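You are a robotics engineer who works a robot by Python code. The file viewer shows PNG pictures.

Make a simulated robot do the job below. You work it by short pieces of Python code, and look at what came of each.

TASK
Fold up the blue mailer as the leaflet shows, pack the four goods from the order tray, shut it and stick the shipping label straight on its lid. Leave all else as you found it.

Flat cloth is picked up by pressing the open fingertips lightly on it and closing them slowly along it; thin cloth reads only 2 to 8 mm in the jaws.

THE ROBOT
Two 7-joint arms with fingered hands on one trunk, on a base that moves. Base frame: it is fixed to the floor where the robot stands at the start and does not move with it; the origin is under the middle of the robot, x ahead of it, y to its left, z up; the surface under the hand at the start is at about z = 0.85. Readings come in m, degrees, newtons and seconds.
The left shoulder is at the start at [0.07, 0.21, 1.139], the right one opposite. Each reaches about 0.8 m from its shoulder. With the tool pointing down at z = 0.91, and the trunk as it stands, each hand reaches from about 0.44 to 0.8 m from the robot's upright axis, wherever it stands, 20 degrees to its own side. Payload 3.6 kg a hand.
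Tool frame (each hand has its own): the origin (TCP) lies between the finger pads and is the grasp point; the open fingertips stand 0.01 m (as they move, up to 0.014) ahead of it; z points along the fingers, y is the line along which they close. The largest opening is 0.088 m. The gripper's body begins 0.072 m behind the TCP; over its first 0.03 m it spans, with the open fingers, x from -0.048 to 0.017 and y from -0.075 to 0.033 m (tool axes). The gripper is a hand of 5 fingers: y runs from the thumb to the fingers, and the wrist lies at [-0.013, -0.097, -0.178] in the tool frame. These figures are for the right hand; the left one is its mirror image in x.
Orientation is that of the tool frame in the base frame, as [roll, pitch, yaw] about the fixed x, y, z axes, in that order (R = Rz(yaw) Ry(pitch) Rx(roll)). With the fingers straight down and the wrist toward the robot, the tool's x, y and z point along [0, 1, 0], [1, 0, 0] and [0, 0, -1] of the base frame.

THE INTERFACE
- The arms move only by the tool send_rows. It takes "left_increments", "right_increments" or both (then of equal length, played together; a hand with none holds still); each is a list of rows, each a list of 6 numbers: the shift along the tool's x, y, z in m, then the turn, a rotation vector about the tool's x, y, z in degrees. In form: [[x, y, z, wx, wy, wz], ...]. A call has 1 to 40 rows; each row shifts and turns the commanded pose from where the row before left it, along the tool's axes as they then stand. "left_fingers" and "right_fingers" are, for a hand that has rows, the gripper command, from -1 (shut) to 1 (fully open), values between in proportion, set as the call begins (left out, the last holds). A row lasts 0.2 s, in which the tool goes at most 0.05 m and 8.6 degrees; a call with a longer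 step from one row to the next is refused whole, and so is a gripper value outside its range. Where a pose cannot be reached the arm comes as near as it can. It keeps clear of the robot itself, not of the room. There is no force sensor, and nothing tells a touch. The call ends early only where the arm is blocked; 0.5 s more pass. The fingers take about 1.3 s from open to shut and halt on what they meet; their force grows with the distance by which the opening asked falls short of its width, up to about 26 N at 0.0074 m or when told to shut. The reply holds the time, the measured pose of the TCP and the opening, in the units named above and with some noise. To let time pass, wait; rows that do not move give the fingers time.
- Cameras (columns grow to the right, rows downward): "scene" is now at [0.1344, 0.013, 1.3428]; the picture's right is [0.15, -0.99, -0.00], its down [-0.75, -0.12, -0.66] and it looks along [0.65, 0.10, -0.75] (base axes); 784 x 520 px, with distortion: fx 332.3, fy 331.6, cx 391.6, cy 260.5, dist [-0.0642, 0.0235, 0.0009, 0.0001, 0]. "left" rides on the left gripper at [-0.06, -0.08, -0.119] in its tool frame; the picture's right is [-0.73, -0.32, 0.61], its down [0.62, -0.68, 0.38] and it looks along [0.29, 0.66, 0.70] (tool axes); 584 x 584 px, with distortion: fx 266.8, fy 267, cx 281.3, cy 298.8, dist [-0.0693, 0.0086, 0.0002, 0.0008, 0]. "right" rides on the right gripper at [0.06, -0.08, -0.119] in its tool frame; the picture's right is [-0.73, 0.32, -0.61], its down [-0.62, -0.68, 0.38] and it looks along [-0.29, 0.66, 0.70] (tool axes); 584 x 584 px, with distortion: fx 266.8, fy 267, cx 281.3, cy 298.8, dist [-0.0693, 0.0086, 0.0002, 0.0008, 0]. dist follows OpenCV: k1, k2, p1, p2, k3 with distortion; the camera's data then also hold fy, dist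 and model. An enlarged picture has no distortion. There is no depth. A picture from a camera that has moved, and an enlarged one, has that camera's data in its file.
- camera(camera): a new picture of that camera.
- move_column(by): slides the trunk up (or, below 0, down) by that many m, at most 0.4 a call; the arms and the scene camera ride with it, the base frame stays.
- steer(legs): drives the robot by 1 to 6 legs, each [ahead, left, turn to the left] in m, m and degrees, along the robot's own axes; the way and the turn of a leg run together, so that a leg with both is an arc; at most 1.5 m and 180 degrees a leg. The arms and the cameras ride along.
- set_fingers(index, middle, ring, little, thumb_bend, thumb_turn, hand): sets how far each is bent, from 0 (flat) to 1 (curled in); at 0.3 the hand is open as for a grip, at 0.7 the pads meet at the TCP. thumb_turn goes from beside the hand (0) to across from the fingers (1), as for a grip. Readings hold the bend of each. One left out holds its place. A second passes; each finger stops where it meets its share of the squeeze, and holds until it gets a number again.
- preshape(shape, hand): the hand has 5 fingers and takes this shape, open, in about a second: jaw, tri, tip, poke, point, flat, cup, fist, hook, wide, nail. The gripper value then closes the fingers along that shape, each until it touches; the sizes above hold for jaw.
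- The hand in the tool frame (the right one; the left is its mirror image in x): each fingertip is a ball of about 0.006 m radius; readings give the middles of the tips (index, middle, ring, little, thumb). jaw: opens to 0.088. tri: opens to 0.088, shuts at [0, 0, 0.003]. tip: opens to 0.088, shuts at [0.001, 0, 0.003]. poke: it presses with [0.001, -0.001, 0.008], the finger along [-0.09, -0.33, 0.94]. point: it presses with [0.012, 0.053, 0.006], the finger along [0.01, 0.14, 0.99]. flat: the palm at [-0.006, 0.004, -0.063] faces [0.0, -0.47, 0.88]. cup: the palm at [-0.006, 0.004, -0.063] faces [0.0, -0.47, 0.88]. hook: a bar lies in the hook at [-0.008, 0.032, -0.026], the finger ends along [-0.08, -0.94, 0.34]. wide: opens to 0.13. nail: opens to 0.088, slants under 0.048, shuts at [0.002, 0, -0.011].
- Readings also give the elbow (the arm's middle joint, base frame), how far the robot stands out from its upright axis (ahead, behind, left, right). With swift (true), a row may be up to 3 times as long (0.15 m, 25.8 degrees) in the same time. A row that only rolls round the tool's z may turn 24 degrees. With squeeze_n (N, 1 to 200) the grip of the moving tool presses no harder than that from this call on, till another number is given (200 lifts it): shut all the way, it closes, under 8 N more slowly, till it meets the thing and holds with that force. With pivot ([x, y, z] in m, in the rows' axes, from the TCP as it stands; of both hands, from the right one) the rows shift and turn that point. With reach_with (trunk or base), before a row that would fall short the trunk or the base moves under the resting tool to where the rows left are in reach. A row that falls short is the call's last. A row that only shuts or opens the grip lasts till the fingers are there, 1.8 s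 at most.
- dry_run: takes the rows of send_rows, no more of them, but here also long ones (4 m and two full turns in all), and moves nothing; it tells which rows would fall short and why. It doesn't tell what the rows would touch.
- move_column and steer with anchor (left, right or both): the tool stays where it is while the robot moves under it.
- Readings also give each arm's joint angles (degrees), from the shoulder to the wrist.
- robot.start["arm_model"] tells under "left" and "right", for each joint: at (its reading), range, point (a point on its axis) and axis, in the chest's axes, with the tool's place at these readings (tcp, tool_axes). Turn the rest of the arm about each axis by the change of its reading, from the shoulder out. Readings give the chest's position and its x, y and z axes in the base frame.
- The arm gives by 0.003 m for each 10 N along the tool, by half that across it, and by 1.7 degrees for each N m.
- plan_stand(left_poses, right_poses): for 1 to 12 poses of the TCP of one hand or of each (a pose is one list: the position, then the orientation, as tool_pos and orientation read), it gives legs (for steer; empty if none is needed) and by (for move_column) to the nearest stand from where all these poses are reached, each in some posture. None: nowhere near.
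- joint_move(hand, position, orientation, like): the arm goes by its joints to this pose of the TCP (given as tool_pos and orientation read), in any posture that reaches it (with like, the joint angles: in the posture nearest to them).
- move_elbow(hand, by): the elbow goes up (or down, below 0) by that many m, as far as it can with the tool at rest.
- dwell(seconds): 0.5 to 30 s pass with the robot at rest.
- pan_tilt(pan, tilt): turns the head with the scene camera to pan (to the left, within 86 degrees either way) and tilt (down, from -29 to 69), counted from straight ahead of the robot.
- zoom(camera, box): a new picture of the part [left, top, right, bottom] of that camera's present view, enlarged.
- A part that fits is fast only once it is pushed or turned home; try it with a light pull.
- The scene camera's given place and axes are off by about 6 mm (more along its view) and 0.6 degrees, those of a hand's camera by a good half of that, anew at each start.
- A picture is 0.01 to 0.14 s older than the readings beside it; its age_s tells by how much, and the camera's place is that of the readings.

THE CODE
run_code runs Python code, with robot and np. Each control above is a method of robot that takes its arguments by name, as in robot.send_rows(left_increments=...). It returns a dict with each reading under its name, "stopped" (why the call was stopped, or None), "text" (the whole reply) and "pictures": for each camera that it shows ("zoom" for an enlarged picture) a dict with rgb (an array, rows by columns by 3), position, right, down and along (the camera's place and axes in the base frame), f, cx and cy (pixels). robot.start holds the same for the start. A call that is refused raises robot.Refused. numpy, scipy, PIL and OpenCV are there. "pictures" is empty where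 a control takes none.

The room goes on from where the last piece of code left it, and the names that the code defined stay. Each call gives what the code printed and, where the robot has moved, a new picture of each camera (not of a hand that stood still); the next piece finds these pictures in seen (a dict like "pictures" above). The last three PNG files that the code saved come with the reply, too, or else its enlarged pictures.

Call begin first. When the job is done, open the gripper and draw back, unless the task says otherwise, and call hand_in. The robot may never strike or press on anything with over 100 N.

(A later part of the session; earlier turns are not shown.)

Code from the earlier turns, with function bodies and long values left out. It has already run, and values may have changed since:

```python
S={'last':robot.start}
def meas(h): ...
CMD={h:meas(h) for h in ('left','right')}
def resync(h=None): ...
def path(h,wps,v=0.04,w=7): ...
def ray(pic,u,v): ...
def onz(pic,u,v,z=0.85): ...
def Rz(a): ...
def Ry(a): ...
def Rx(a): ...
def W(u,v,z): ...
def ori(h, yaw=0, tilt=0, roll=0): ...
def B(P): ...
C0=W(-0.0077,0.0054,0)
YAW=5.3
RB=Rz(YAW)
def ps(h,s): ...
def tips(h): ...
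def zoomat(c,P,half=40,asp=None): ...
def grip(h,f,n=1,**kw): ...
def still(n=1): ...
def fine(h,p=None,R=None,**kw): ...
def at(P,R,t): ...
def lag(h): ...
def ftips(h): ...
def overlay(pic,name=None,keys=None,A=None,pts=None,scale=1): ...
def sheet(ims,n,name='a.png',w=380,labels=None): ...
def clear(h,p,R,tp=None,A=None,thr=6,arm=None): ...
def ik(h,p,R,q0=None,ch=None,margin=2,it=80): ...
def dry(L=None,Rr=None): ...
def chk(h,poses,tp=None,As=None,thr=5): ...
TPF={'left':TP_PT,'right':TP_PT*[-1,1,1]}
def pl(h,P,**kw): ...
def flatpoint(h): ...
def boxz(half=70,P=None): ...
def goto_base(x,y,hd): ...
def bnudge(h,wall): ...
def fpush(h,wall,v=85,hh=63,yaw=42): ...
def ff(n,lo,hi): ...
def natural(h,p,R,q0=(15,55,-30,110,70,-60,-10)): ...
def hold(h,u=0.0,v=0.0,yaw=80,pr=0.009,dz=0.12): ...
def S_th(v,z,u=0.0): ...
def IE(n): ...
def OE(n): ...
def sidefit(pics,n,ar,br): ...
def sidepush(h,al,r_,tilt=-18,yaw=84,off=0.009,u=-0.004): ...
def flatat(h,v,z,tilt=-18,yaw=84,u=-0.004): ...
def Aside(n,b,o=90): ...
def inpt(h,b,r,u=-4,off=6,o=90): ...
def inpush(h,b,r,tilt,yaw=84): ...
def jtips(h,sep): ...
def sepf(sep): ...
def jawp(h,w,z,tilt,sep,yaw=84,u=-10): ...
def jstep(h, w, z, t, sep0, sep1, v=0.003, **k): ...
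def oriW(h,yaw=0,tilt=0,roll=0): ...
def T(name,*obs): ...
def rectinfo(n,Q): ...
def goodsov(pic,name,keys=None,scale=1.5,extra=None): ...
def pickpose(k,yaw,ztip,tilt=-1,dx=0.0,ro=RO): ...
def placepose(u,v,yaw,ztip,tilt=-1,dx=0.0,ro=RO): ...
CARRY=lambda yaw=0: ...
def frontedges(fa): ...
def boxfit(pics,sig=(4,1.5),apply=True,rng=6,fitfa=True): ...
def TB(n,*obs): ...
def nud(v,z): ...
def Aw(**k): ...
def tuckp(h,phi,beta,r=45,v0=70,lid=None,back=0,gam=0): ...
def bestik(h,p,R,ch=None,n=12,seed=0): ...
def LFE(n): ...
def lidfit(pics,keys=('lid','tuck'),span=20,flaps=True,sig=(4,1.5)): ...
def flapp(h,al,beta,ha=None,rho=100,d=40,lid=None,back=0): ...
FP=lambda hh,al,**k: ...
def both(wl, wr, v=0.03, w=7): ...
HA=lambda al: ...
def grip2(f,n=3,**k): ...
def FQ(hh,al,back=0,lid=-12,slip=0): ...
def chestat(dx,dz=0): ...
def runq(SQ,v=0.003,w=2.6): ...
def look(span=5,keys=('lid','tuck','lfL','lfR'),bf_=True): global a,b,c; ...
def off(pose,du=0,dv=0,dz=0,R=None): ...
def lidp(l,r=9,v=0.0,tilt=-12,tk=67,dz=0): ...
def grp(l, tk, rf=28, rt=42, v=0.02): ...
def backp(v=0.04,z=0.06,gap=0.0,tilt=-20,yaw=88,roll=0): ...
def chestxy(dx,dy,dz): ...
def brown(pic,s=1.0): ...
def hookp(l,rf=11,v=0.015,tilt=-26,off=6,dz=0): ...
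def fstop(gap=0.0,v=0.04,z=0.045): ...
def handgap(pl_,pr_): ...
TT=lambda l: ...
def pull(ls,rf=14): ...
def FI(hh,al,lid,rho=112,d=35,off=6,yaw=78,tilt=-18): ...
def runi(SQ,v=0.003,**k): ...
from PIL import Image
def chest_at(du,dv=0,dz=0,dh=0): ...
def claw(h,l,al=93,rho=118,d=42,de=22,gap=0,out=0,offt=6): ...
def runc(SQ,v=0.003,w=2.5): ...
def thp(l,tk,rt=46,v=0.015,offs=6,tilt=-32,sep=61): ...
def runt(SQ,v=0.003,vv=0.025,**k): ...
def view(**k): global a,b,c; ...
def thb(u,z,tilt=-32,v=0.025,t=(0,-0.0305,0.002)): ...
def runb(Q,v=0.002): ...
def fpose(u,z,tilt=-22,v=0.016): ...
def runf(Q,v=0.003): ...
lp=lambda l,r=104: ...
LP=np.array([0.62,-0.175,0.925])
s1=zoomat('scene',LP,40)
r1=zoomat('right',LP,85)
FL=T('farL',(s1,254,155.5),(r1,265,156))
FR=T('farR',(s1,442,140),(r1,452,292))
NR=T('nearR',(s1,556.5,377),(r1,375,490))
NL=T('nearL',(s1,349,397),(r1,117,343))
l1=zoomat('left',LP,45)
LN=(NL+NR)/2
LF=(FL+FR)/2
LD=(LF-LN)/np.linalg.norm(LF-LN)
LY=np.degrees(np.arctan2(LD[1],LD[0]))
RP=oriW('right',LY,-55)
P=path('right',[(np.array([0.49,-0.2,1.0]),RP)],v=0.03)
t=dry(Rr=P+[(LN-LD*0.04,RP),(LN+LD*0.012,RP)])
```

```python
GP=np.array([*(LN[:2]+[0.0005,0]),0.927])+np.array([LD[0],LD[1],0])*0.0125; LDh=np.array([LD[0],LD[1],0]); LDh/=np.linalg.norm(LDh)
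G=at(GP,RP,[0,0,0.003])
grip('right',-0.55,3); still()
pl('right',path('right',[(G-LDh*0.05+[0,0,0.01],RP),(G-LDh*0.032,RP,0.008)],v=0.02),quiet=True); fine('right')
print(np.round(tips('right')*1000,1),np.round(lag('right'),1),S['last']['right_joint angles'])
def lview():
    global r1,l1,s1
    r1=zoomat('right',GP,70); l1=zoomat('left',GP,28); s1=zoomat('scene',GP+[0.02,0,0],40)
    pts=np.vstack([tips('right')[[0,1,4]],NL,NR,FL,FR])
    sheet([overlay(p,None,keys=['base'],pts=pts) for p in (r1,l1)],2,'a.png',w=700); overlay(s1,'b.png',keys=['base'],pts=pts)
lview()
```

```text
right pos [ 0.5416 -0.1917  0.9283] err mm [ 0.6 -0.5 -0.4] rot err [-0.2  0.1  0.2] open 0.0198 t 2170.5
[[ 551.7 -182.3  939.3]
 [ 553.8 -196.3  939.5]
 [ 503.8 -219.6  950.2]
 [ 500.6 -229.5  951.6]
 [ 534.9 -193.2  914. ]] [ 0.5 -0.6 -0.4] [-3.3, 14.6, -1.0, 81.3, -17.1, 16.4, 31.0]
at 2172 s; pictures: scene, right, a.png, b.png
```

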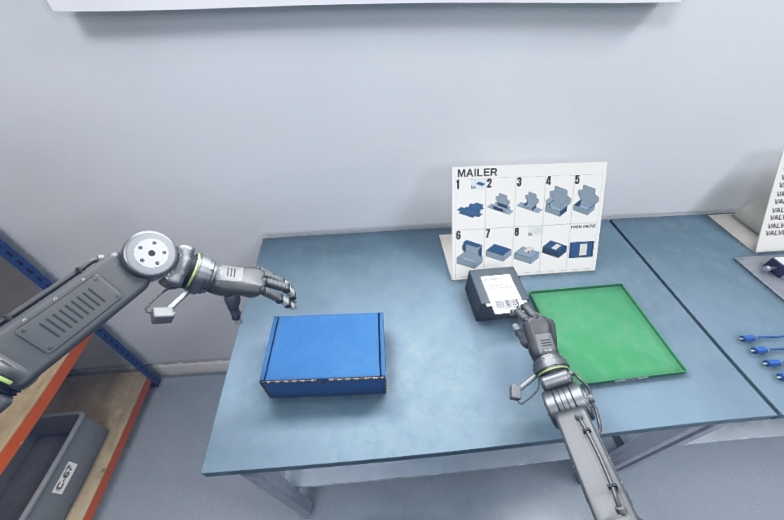

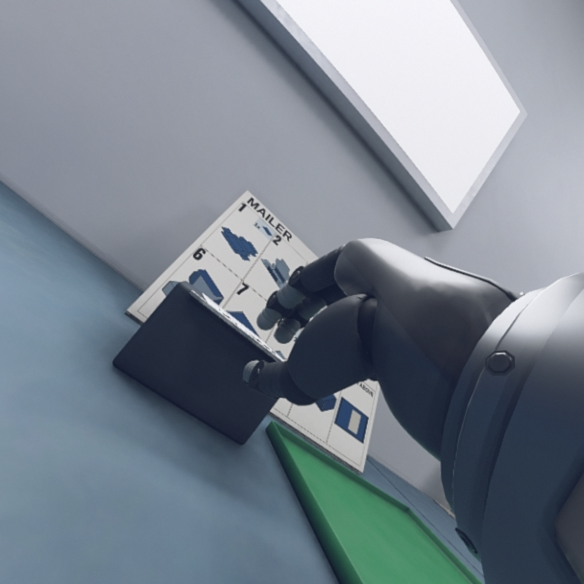

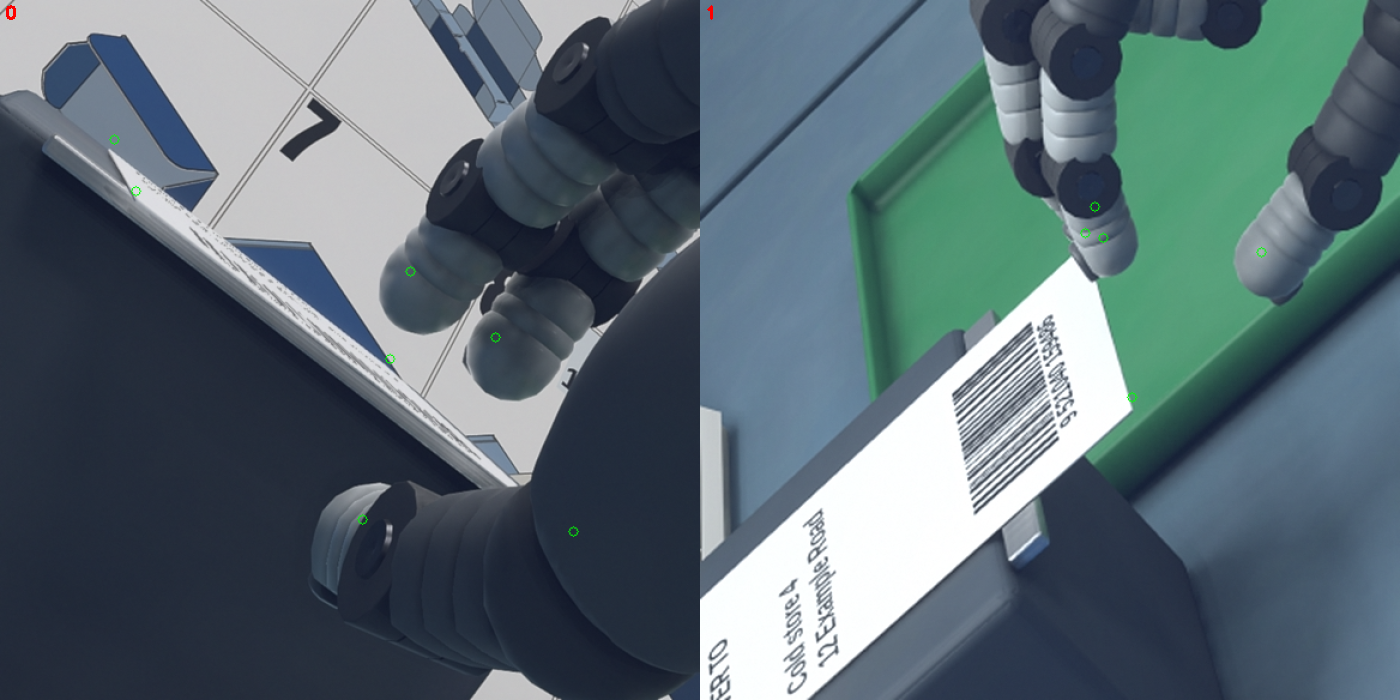

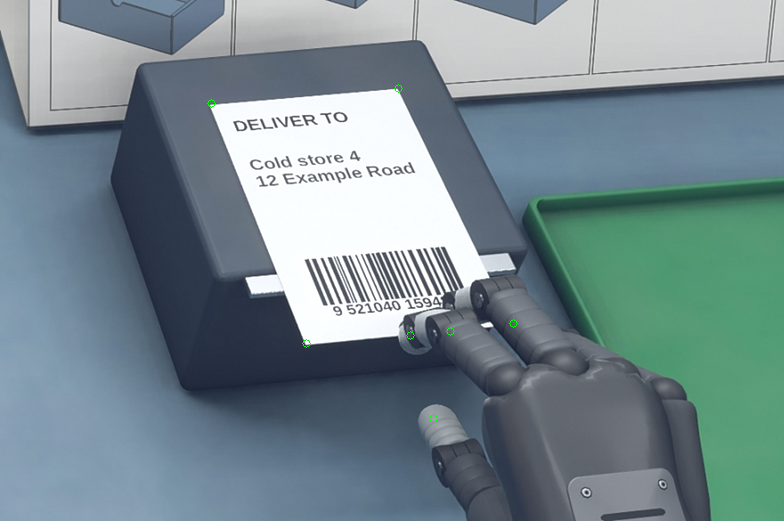

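```python
pl('right',path('right',[(G,RP)],v=0.005),quiet=True); still(); print(np.round(lag('right'),1),np.round(tips('right')[[0,1,4]]*1000,1))
grip('right',-0.8,3,squeeze_n=4); grip('right',-1,5,squeeze_n=4); r=still(2)
print(r['right_opening'],r['right_bend'],np.round(np.array(r['right_fingertips'])*1000,1)[[0,1,4]],np.round(tips('right')[[0,1,4]]*1000,1)); lview()
```

```text
[ 0.7 -0.2 -0.7] [[ 583.4 -176.7  938.9]
 [ 585.5 -190.7  939.1]
 [ 566.6 -187.6  913.8]]
0.0 [0.69, 0.7, 1.0, 1.0, 0.69, 1.0] [[ 8.1  5.5  4.1]
 [-7.5  6.   3. ]
 [ 0.2 -8.   3.2]] [[ 578.2 -177.   930.5]
 [ 580.2 -192.5  931.6]
 [ 571.1 -186.3  920. ]]
at 2182 s; pictures: scene, right, a.png, b.png
```

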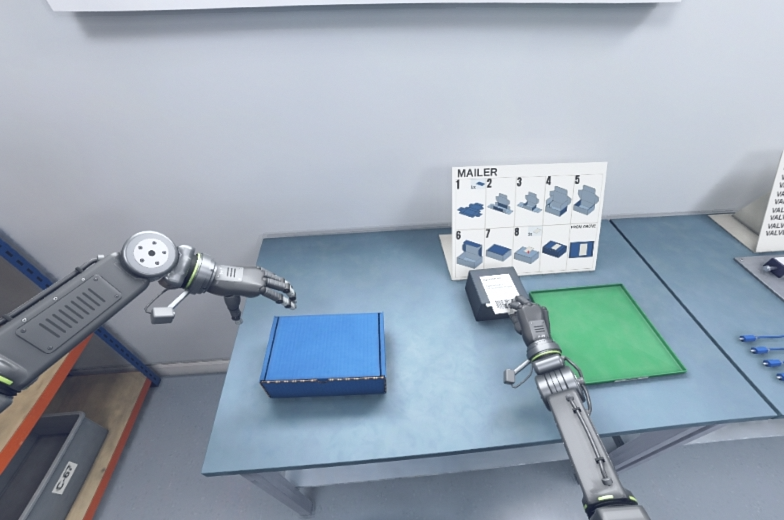

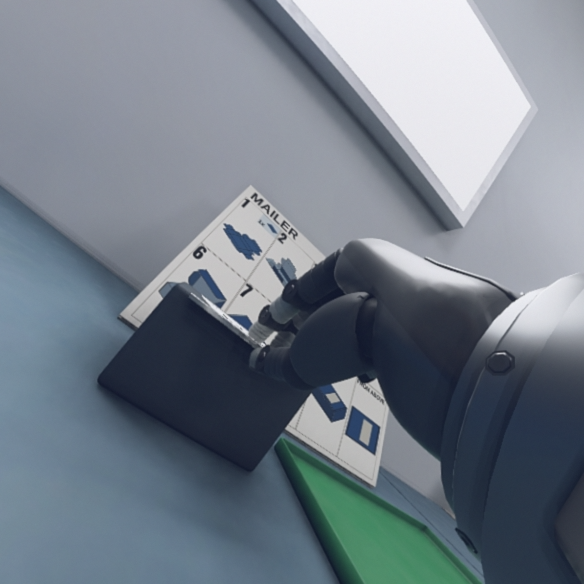

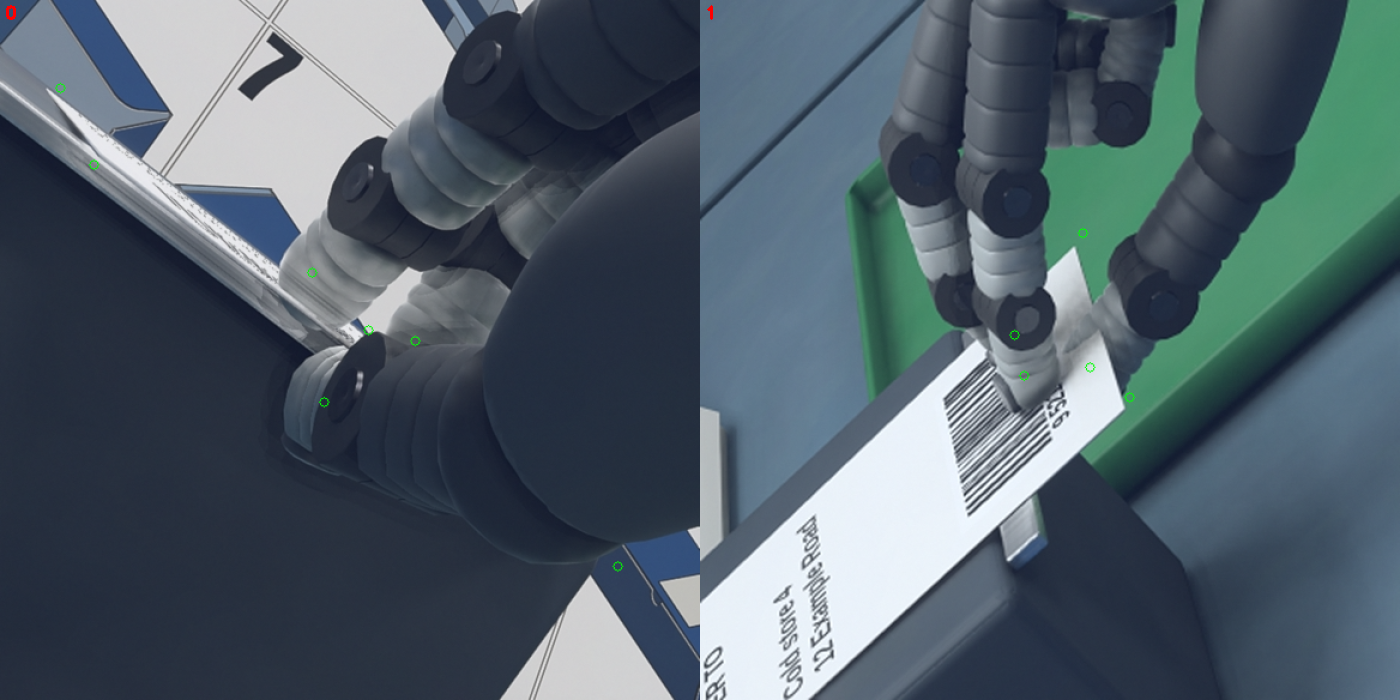

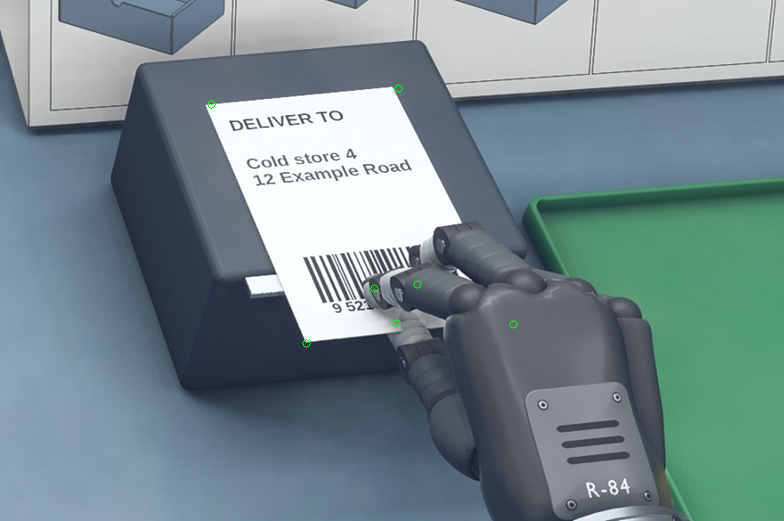

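```python
pl('right',path('right',[(G+[0,0,0.025],RP)],v=0.003),quiet=True); r=still()
print(r['right_opening'],np.round(np.array(r['right_fingertips'])*1000,1)[[0,1,4]])
l1=zoomat('left',GP+[0.04,0,0.02],45); s1=zoomat('scene',GP+[0.02,0,0],40); r1=zoomat('right',GP+[0.03,0,0.02],110)
sheet([r1['rgb'],l1['rgb']],2,'a.png',w=700); Image.fromarray(s1['rgb']).save('b.png')
```

```text
0.0 [[ 6.1  3.3  2.9]
 [-8.6  5.1  2.9]
 [ 0.7 -7.   2.3]]
at 2188 s; pictures: scene, right, a.png, b.png
```

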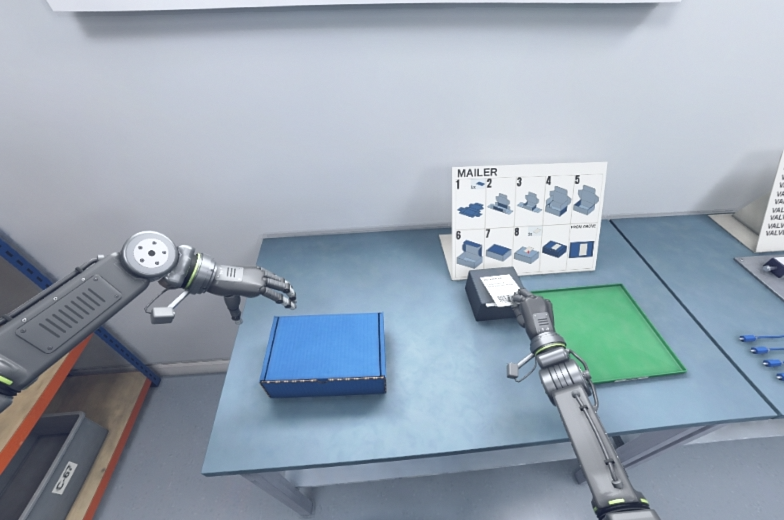

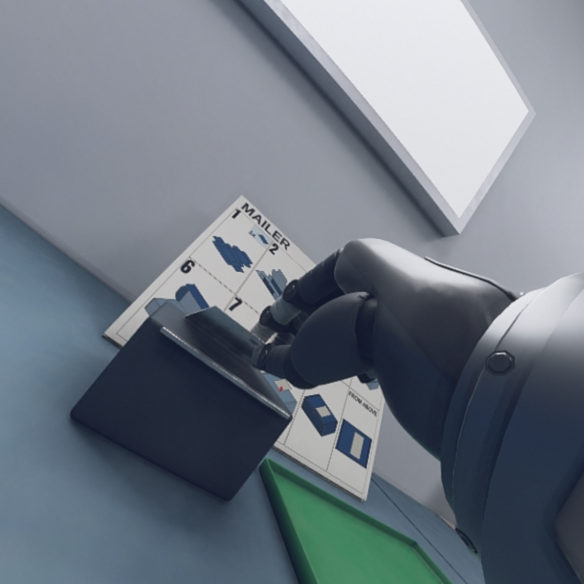

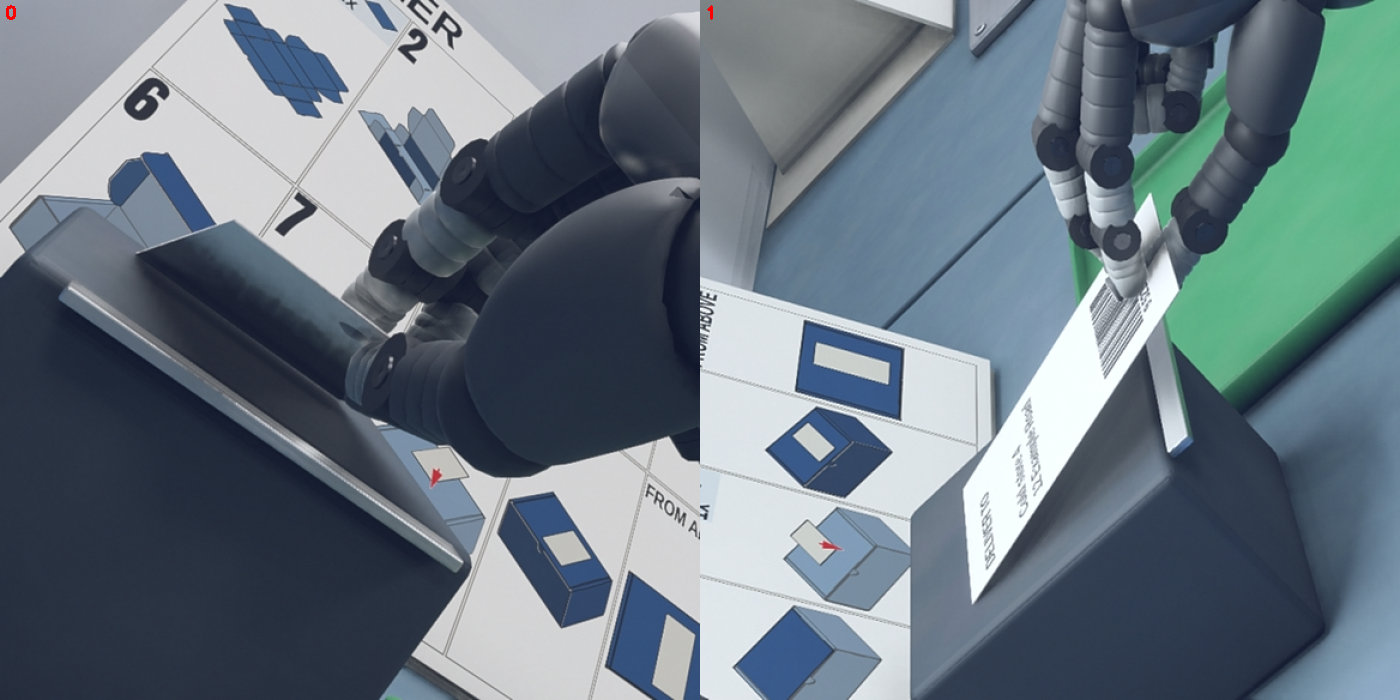

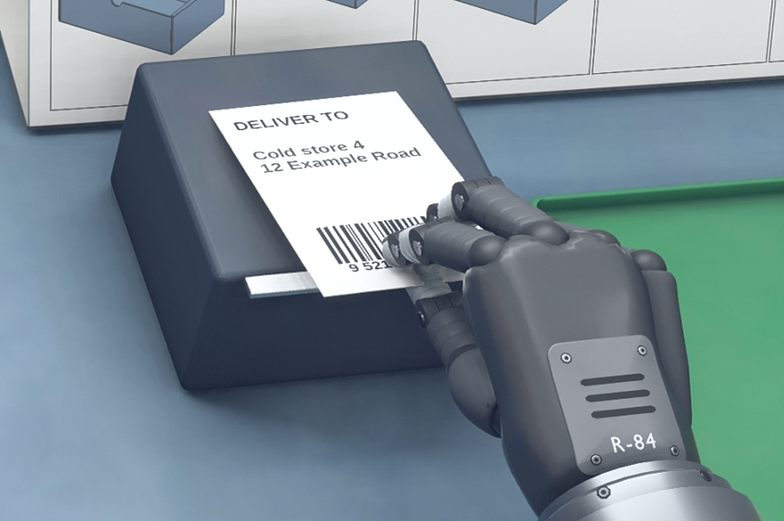

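```python
R2=oriW('right',LY,-70)
P=path('right',[(at(GP+[0,0,0.045]-LDh*0.003,R2,[0,0,0.003]),R2),(at(GP+[0,0,0.085]-LDh*0.01,R2,[0,0,0.003]),R2)],v=0.004,w=2); print(chk('right',P)); dry(Rr=P)
pl('right',P,quiet=True); r=still()
print(r['right_opening'],np.round(np.array(r['right_fingertips'])*1000,1)[[0,1,4]],r['right_joint angles'])
Q=meas('right')[0]+LDh*0.04-[0,0,0.015]
l1=zoomat('left',Q,45); s1=zoomat('scene',Q,40)
Image.fromarray(l1['rgb']).save('a.png'); Image.fromarray(s1['rgb']).save('b.png')
```

```text
{}
every row is in reach
right fingertips at the last pose, as now bent (base frame): [[0.568, -0.181, 1.015], [0.569, -0.196, 1.016], [0.517, -0.218, 1.025], [0.514, -0.229, 1.026], [0.564, -0.19, 1.006]]
0.0 [[ 8.3  3.3  4. ]
 [-7.4  3.6  1.4]
 [ 0.6 -5.9  2.4]] [-0.3, 10.3, 4.2, 84.5, -18.3, 25.2, 30.0]
at 2196 s; pictures: scene, right, a.png, b.png
```

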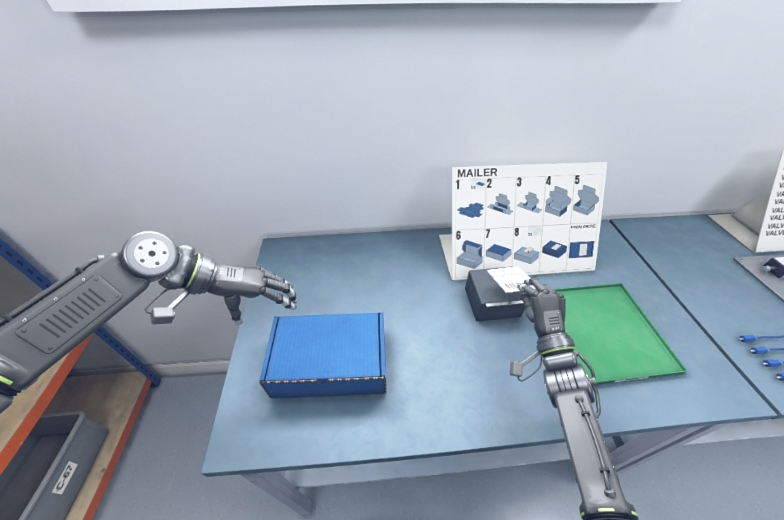

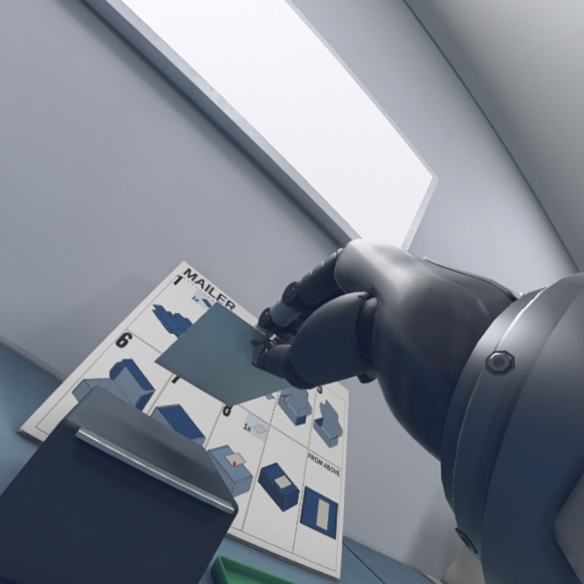

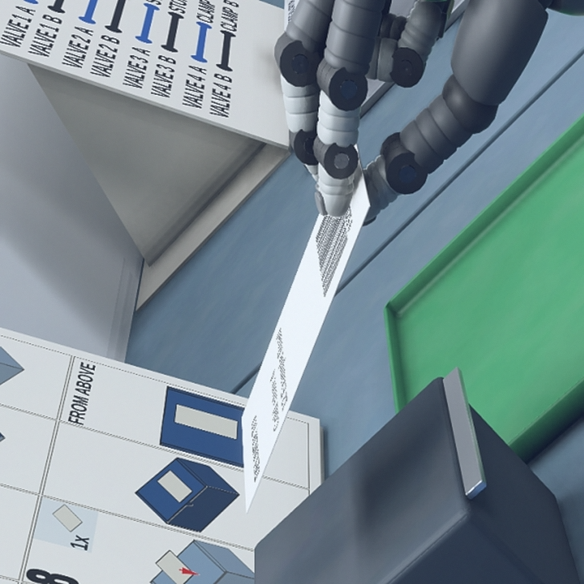

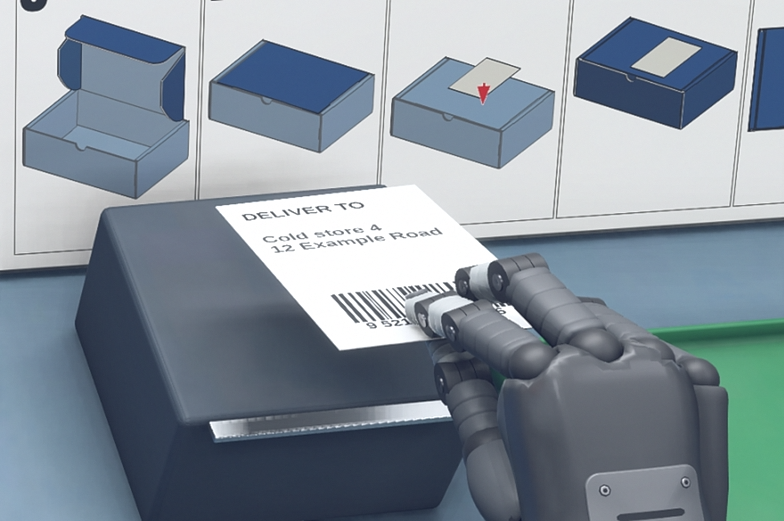

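```python
pl('right',path('right',[(CMD['right'][0]+[-0.07,0.03,0.01],R2)],v=0.012),quiet=True); still()
def lbp(u,z,tilt,v=-0.0205,yaw=0):
    R=ori('right',yaw,tilt); return (at(W(u,v,z),R,[0,0,0.003]),R)
cz=S['last']['chest position'][2]-1.3558; print(cz)
for du,dv in ((-0.52,0.0),(-0.55,0.03),(-0.52,0.06)):
    print(du,dv); q=S['last']['right_joint angles']
    for ps_ in (lbp(-0.04,0.17,-70),lbp(-0.04,0.12,-68),lbp(-0.044,0.098,-55),lbp(-0.09,0.098,-55)):
        q,e=ik('right',*ps_,q,chest_at(du,dv,cz)); print('   R',round(e*1000,1),np.round(q))
    R=ori('left',75,20); bq=bestik('left',at(W(0.048,-0.02,0.09),R,TPF['left'][0]),R,chest_at(du,dv,cz),n=4); print('   L',None if bq is None else (round(bq[0]),np.round(bq[1]).astype(int)))
for ps_ in (lbp(-0.04,0.12,-68),lbp(-0.044,0.098,-60),lbp(-0.044,0.098,-55)): print(clear('right',*ps_,np.array(S['last']['right_fingertips']),thr=15))
```

```text
-0.018999999999999906
-0.52 0.0
   R 0.0 [-18. -14. -21.  97.  20.  29. -40.]
   R 0.0 [-12.  -6. -27.  87.  36.  38. -48.]
   R 0.0 [-15.  -7. -26.  93.  57.  27. -69.]
   R 0.0 [-19.  -0. -34.  98.  64.  35. -74.]
   L (24, array([ 72,  19, -97,  65,  89, -57, -31]))
-0.55 0.03
   R 0.0 [-14. -14. -14.  96.  11.  25. -29.]
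   R 0.0 [-10.  -7. -20.  85.  28.  33. -39.]
   R 0.0 [-13. -11. -17.  92.  46.  19. -59.]
   R 0.0 [-19.  -4. -24.  98.  57.  25. -67.]
   L (22, array([ 72,   8, -95,  47,  93, -59, -39]))
-0.52 0.06
   R 0.0 [-21. -14. -10. 102.   0.  24. -17.]
   R 0.0 [-17.  -7. -15.  92.  17.  31. -28.]
   R 0.0 [-20. -11. -12.  99.  30.  15. -43.]
   R 0.0 [-27.  -6. -17. 104.  39.  20. -51.]
   L (24, array([ 72,   9, -97,  57,  88, -57, -28]))
{}
{'thumb-front': 13.7, 'index-lid': 12.1, 'thumb-lid': 5.9, 'thumb-tuck': 13.4}
{'index-lid': 11.8, 'thumb-lid': 6.2}
at 2201 s; pictures: scene, right
```

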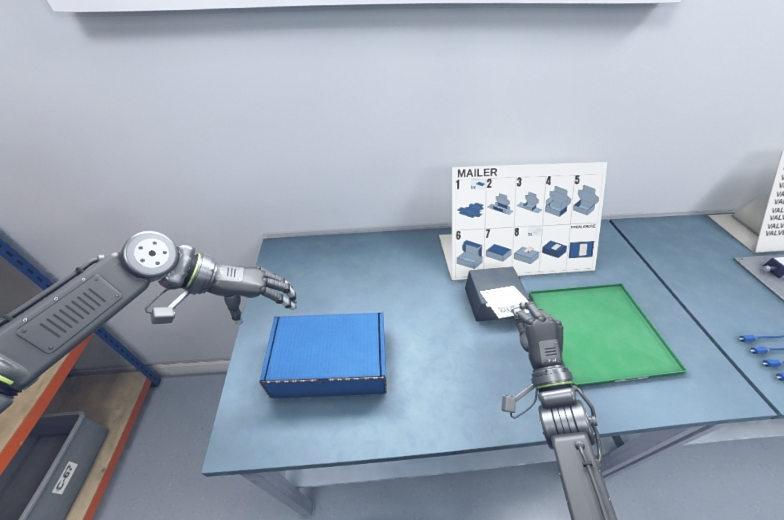

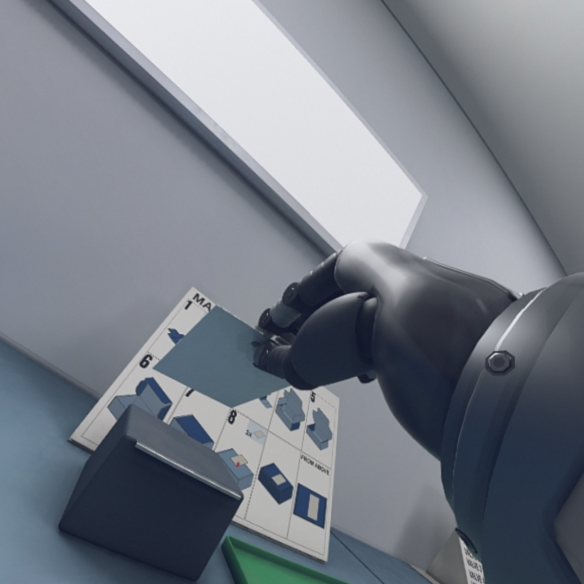

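```python
t_=C0+RB@[-0.55,0.07,0]; goto_base(t_[0],t_[1],YAW)
P=path('right',[lbp(-0.045,0.17,-70)],v=0.012,w=2); print(chk('right',P))
t=dry(Rr=P+[lbp(-0.04,0.12,-68),lbp(-0.044,0.098,-55),lbp(-0.09,0.098,-55)])
if 'every row' in t:
    pl('right',P,quiet=True); r=still(); print(r['right_joint angles'],np.round(lag('right'),1),np.round(np.array(r['right_fingertips'])*1000,1)[[0,1,4]])
s1=boxz(70,W(0,0,0.1)); Image.fromarray(s1['rgb']).save('a.png')
```

```text
None [-0.0939, 0.2317, 5.5] tips [-0.1366  0.2859  0.2108] [-0.1114 -0.1231  0.173 ]
{}
every row is in reach
right fingertips at the last pose, as now bent (base frame): [[0.373, 0.195, 0.949], [0.376, 0.18, 0.951], [0.327, 0.161, 0.974], [0.323, 0.15, 0.976], [0.37, 0.186, 0.943]]
[-5.4, 15.2, -35.1, 99.8, 67.9, 41.0, -63.2] [ 1.2 -0.8 -0.8] [[ 8.2  2.9  2.5]
 [-7.5  4.9  3.4]
 [-0.1 -4.9  3.3]]
at 2211 s; pictures: scene, right, left, a.png
```

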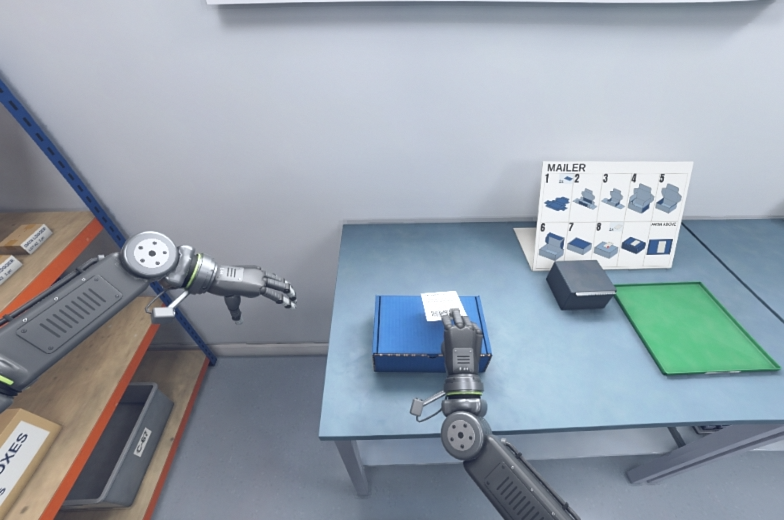

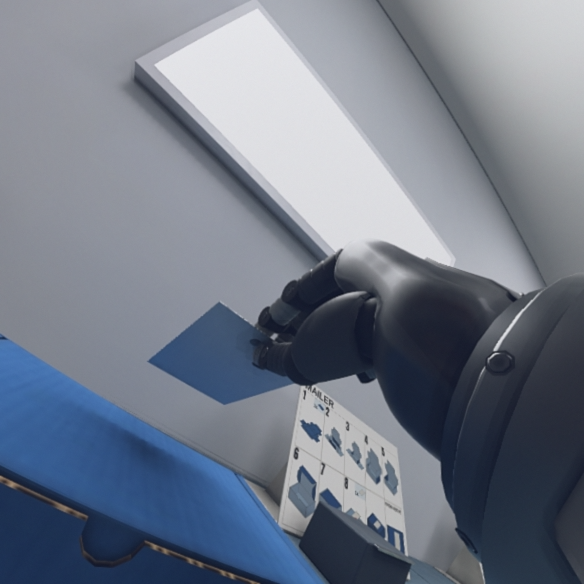

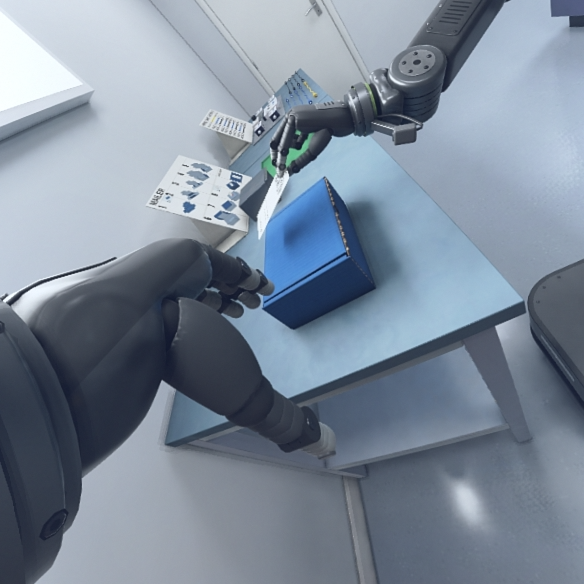

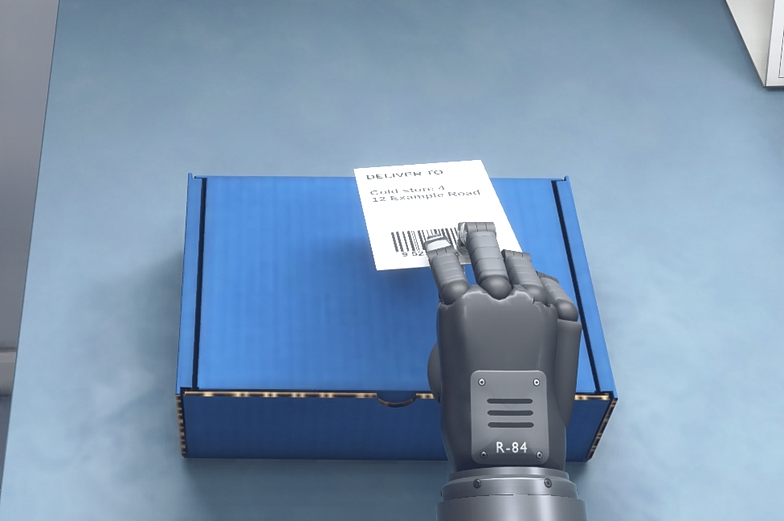

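```python
flatpoint('left')
RLp=ori('left',70,18)
def lfi(u,v,z,R=None):
    R=RLp if R is None else R; return (at(W(u,v,z),R,TPF['left'][0]),R)
P=path('left',[lfi(0.047,0.10,0.15)],v=0.03); print(chk('left',P,tp=TPF['left'])); t=dry(L=P+[lfi(0.047,-0.02,0.12),lfi(0.047,-0.02,0.088)])
print(clear('left',*lfi(0.047,-0.02,0.089),TPF['left'],thr=20),handgap(lfi(0.047,-0.02,0.089),lbp(-0.044,0.098,-55)))
if 'every row' in t: pl('left',P,quiet=True); still()
boxfit([boxz(50,W(-0.05,0,0.04))],fitfa=False,rng=3)
Q=W(0,-0.02,0.15); s1=boxz(50,W(0,0,0.11)); l1=zoomat('left',Q,80); r1=zoomat('right',Q,110)
Image.fromarray(s1['rgb']).save('a.png'); Image.fromarray(l1['rgb']).save('b.png'); Image.fromarray(r1['rgb']).save('c.png')
```

```text
[[-0.0098  0.0808 -0.021 ]
 [-0.0152  0.0259 -0.0226]]
{}
every row is in reach
left fingertips at the last pose, as now bent (base frame): [[0.508, 0.201, 0.938], [0.492, 0.275, 0.99], [0.503, 0.281, 0.996], [0.513, 0.285, 0.999], [0.481, 0.245, 0.957]]
{'index-lid': 0.2, 'thumb-lid': 18.4} ('thumb', 'index', 59)
du,dv,dphi,front [-0.17 -0.17 -0.14 90.23] score 39.0
(np.float64(-0.0791), np.float64(0.0241), np.float64(0.23))
at 2220 s; pictures: scene, left, a.png, b.png, c.png
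```

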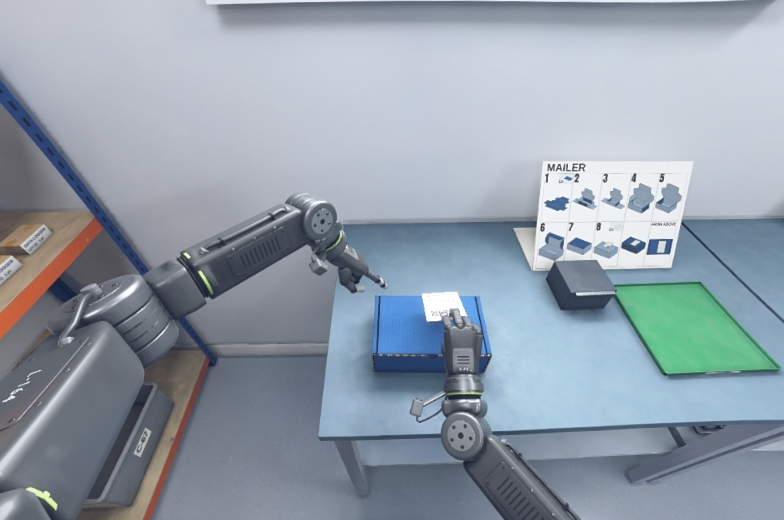

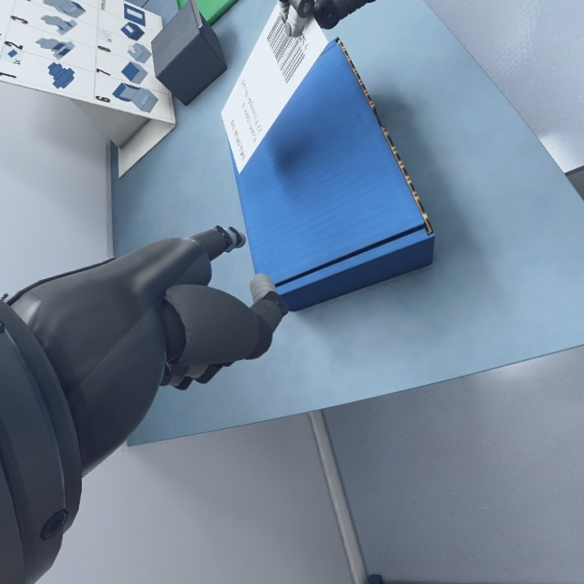

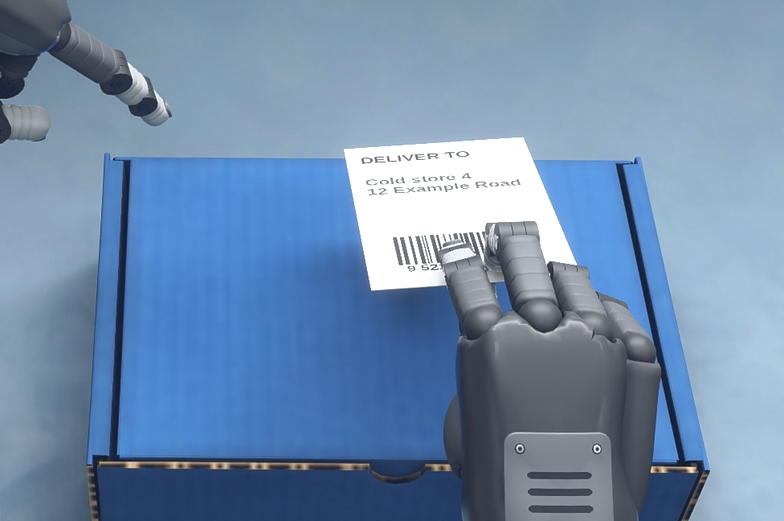

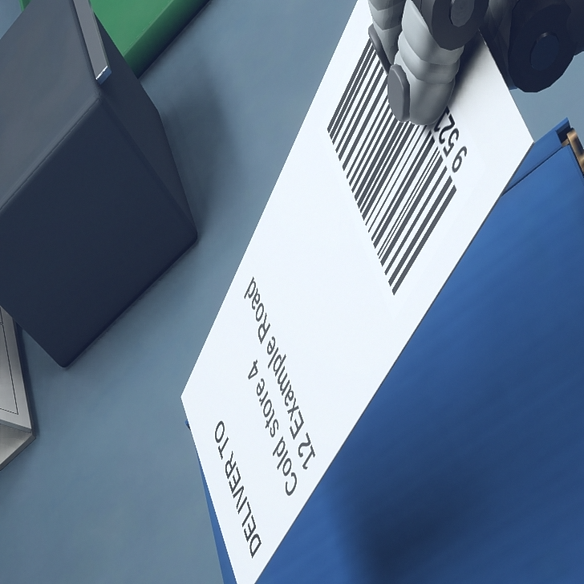

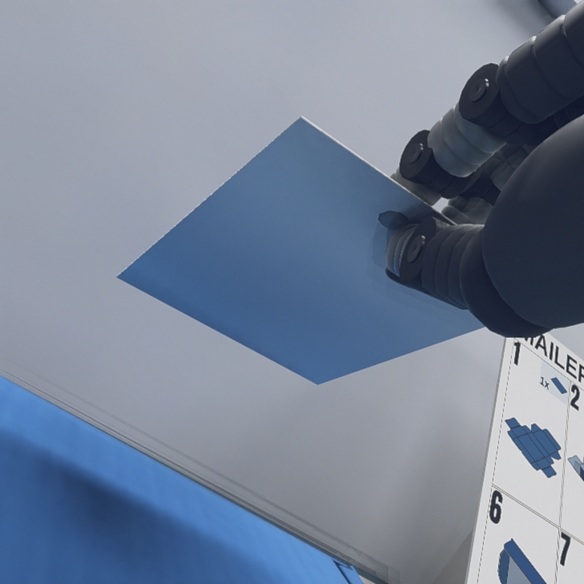

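```python
from scipy.optimize import least_squares
LC={'FL':(57,38),'FR':(57,-38),'NL':(-57,38),'NR':(-57,-38)}
def labR(x): return Rz(x[5])@Ry(x[4])@Rx(x[3])
def labpt(x,k): return C0+RB@(np.array(x[:3])+labR(x)@[*LC[k],0])/1000
def labfit(obs,x0=(0,-20,140,0,20,0)):
    def res(x):
        o=[]
        for pic,k,u,v in obs:
            oo,d=ray(pic,u,v); e=labpt(x,k)-oo; o+=list((e-d*(e@d))*1000)
        return o
    r=least_squares(res,np.array(x0,float)); x=r.x
    print('centre',np.round(x[:3],1),'roll,pitch,yaw',np.round(x[3:],1),'rms',round(float(np.sqrt(np.mean(np.square(r.fun)))),2),{k:np.round(B(labpt(x,k))*1000,1).tolist() for k in LC}); return x
obs=[(s1,'FL',344,149),(s1,'FR',525,137),(s1,'NL',371,290),(r1,'NL',302,116),(r1,'FL',117,276),(r1,'FR',318,384),(l1,'NL',533,142),(l1,'FR',181,397)]
X=labfit(obs); labfit(obs[:6]); print(ftips('right')[[0,1,4]])
print(Rx(30)@[0,1,0],Ry(30)@[1,0,0])
# lid corners in the same scene picture
for nm,uv in (('back L',(131,158)),('back R',(615,161)),('front L',(118,456)),('front R',(673,459))): print(nm,np.round(B(onz(s1,*uv,0.85+0.082))*1000,1))
```

```text
centre [ -3.8 -21.7 149.4] roll,pitch,yaw [-3.8 24.7  0.9] rms 0.41 {'FL': [46.3, 17.0, 123.3], 'FR': [49.6, -58.8, 127.8], 'NL': [-57.3, 15.3, 171.0], 'NR': [-53.9, -60.5, 175.6]}
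centre [ -4.1 -21.8 150. ] roll,pitch,yaw [-4.  25.   0.9] rms 0.23 {'FL': [45.8, 16.9, 123.5], 'FR': [49.3, -58.9, 128.4], 'NL': [-57.5, 15.2, 171.7], 'NR': [-54.0, -60.5, 176.5]}
[[-43.3 -16.  172.9]
 [-43.1 -32.2 174.6]
 [-46.3 -24.5 166. ]]
[0.    0.866 0.5  ] [ 0.866  0.    -0.5  ]
back L [ 72.9 109.9  82. ]
back R [  73.9 -109.7   82. ]
front L [-75.9 109.5  82. ]
front R [ -74.4 -108.6   82. ]
at 2220 s; pictures: none, as the robot has not moved
```

```python
def labmove(X,far,pitch,yaw=0.3):
    # hand pose that carries the label rigidly to the given far-edge centre (box mm), pitch and yaw
    p,R=meas('right'); Rl=RB@labR(X); f0=(labpt(X,'FL')+labpt(X,'FR'))/2
    D=RB@Rz(yaw)@Ry(pitch)@Rl.T; return (W(*(np.array(far)/1000))+D@(p-f0),D@R)
T1=labmove(X,(56,-20.5,88),24.7); print(np.round(B(T1[0])*1000,1),clear('right',*T1,np.array(S['last']['right_fingertips']),thr=15))
pl('right',path('right',[T1],v=0.005,w=1.5),quiet=True); r=still(); print(np.round(lag('right'),1))
def labpics():
    global s1,l1,r1
    s1=boxz(50,W(0,0,0.09)); l1=zoomat('left',W(0,-0.02,0.10),95); r1=zoomat('right',W(0,-0.01,0.10),110)
    Image.fromarray(s1['rgb']).save('a.png'); Image.fromarray(l1['rgb']).save('b.png'); Image.fromarray(r1['rgb']).save('c.png')
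labpics()
```

```text
[-38.6 -22.9 133.3] {}
[ 0.6 -1.6 -2.1]
at 2223 s; pictures: scene, right, a.png, b.png, c.png
```

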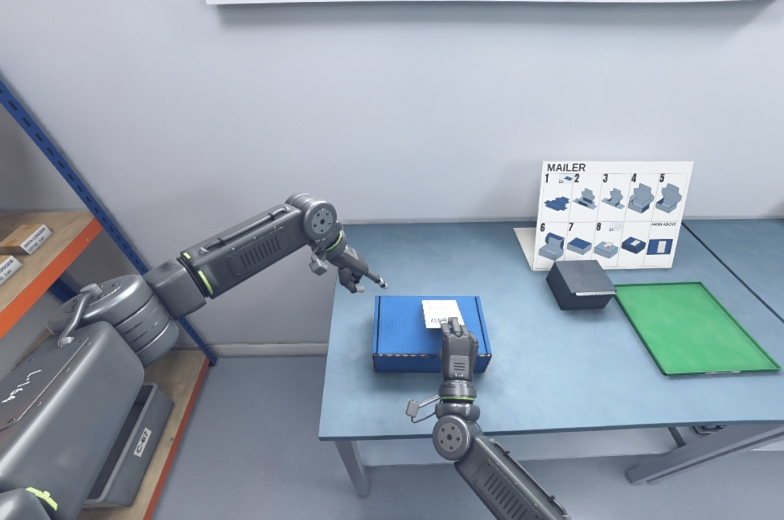

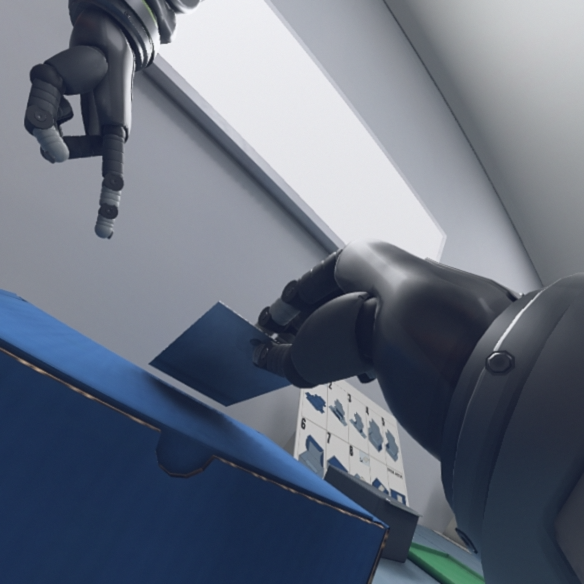

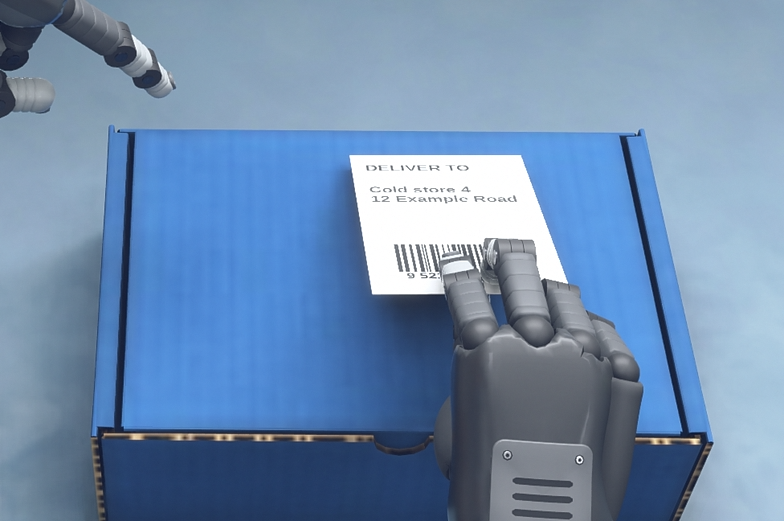

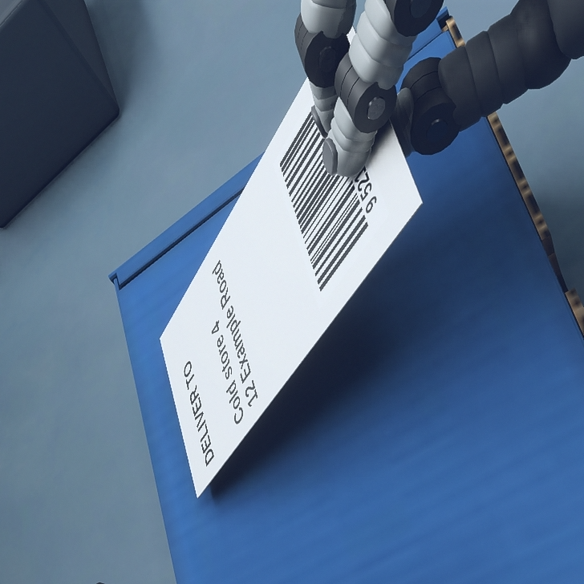

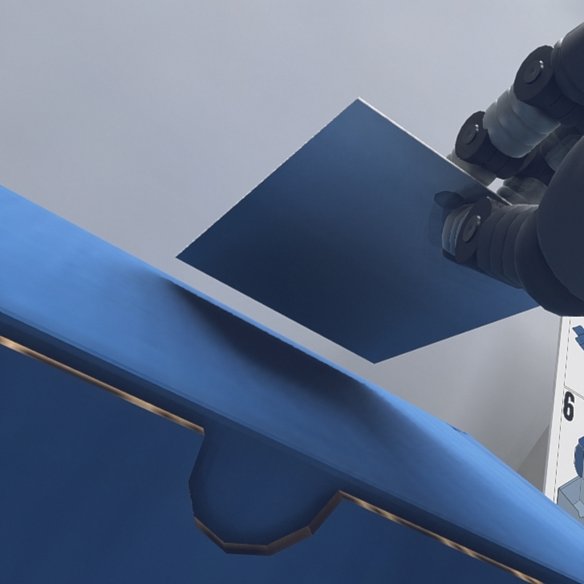

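```python
obs=[(s1,'FL',349,155),(s1,'FR',521,155),(s1,'NL',372,294),(r1,'NL',360,97),(r1,'FL',176,257),(r1,'FR',375,363),(l1,'NL',422,203),(l1,'FL',198,498),(l1,'FR',160,337)]
X=labfit(obs,(0,-20,110,0,24,0))
resync('right')
T2=labmove(X,(56,-20.5,82.5),X[4]); pin=B(T2[0]+T2[1]@[0,0,0.003])*1000; far=np.array([56,-20.5,82.5]); d=pin-far; Ln=np.hypot(d[0],d[2]); th0=np.degrees(np.arctan2(d[2],-d[0])); print(pin,Ln,th0)
def arcp(th,dt):
    R=RB@Ry(dt)@RB.T@T2[1]; q=far+[-Ln*np.cos(np.radians(th)),d[1],Ln*np.sin(np.radians(th))]; return (at(W(*(q/1000)),R,[0,0,0.003]),R)
AR=[arcp(th,dt) for th,dt in zip(np.linspace(th0,9,5),np.linspace(0,8,5))]
for p_ in AR[-1:]: print(np.round(B(p_[0])*1000,1),clear('right',*p_,np.array(S['last']['right_fingertips']),thr=15))
t=dry(Rr=[T2]+AR)
```

```text
centre [  4.8 -24.3 110.6] roll,pitch,yaw [-0.6 25.1  0.2] rms 0.3 {'FL': [56.1, 13.9, 86.0], 'FR': [56.8, -62.1, 86.8], 'NL': [-47.1, 13.5, 134.3], 'NR': [-46.5, -62.5, 135.1]}
[-35.7293 -21.1468 126.2712] 101.63750486279163 25.509434645437857
[-47.  -21.1  99.8] {'thumb-front': 13.3, 'index-lid': 13.6, 'thumb-lid': 6.3, 'middle-lid': 14.4, 'thumb-tuck': 13.2}
every row is in reach
right fingertips at the last pose, as now bent (base frame): [[0.419, 0.2, 0.953], [0.42, 0.184, 0.954], [0.368, 0.167, 0.969], [0.364, 0.157, 0.97], [0.415, 0.192, 0.946]]
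at 2223 s; pictures: scene
```

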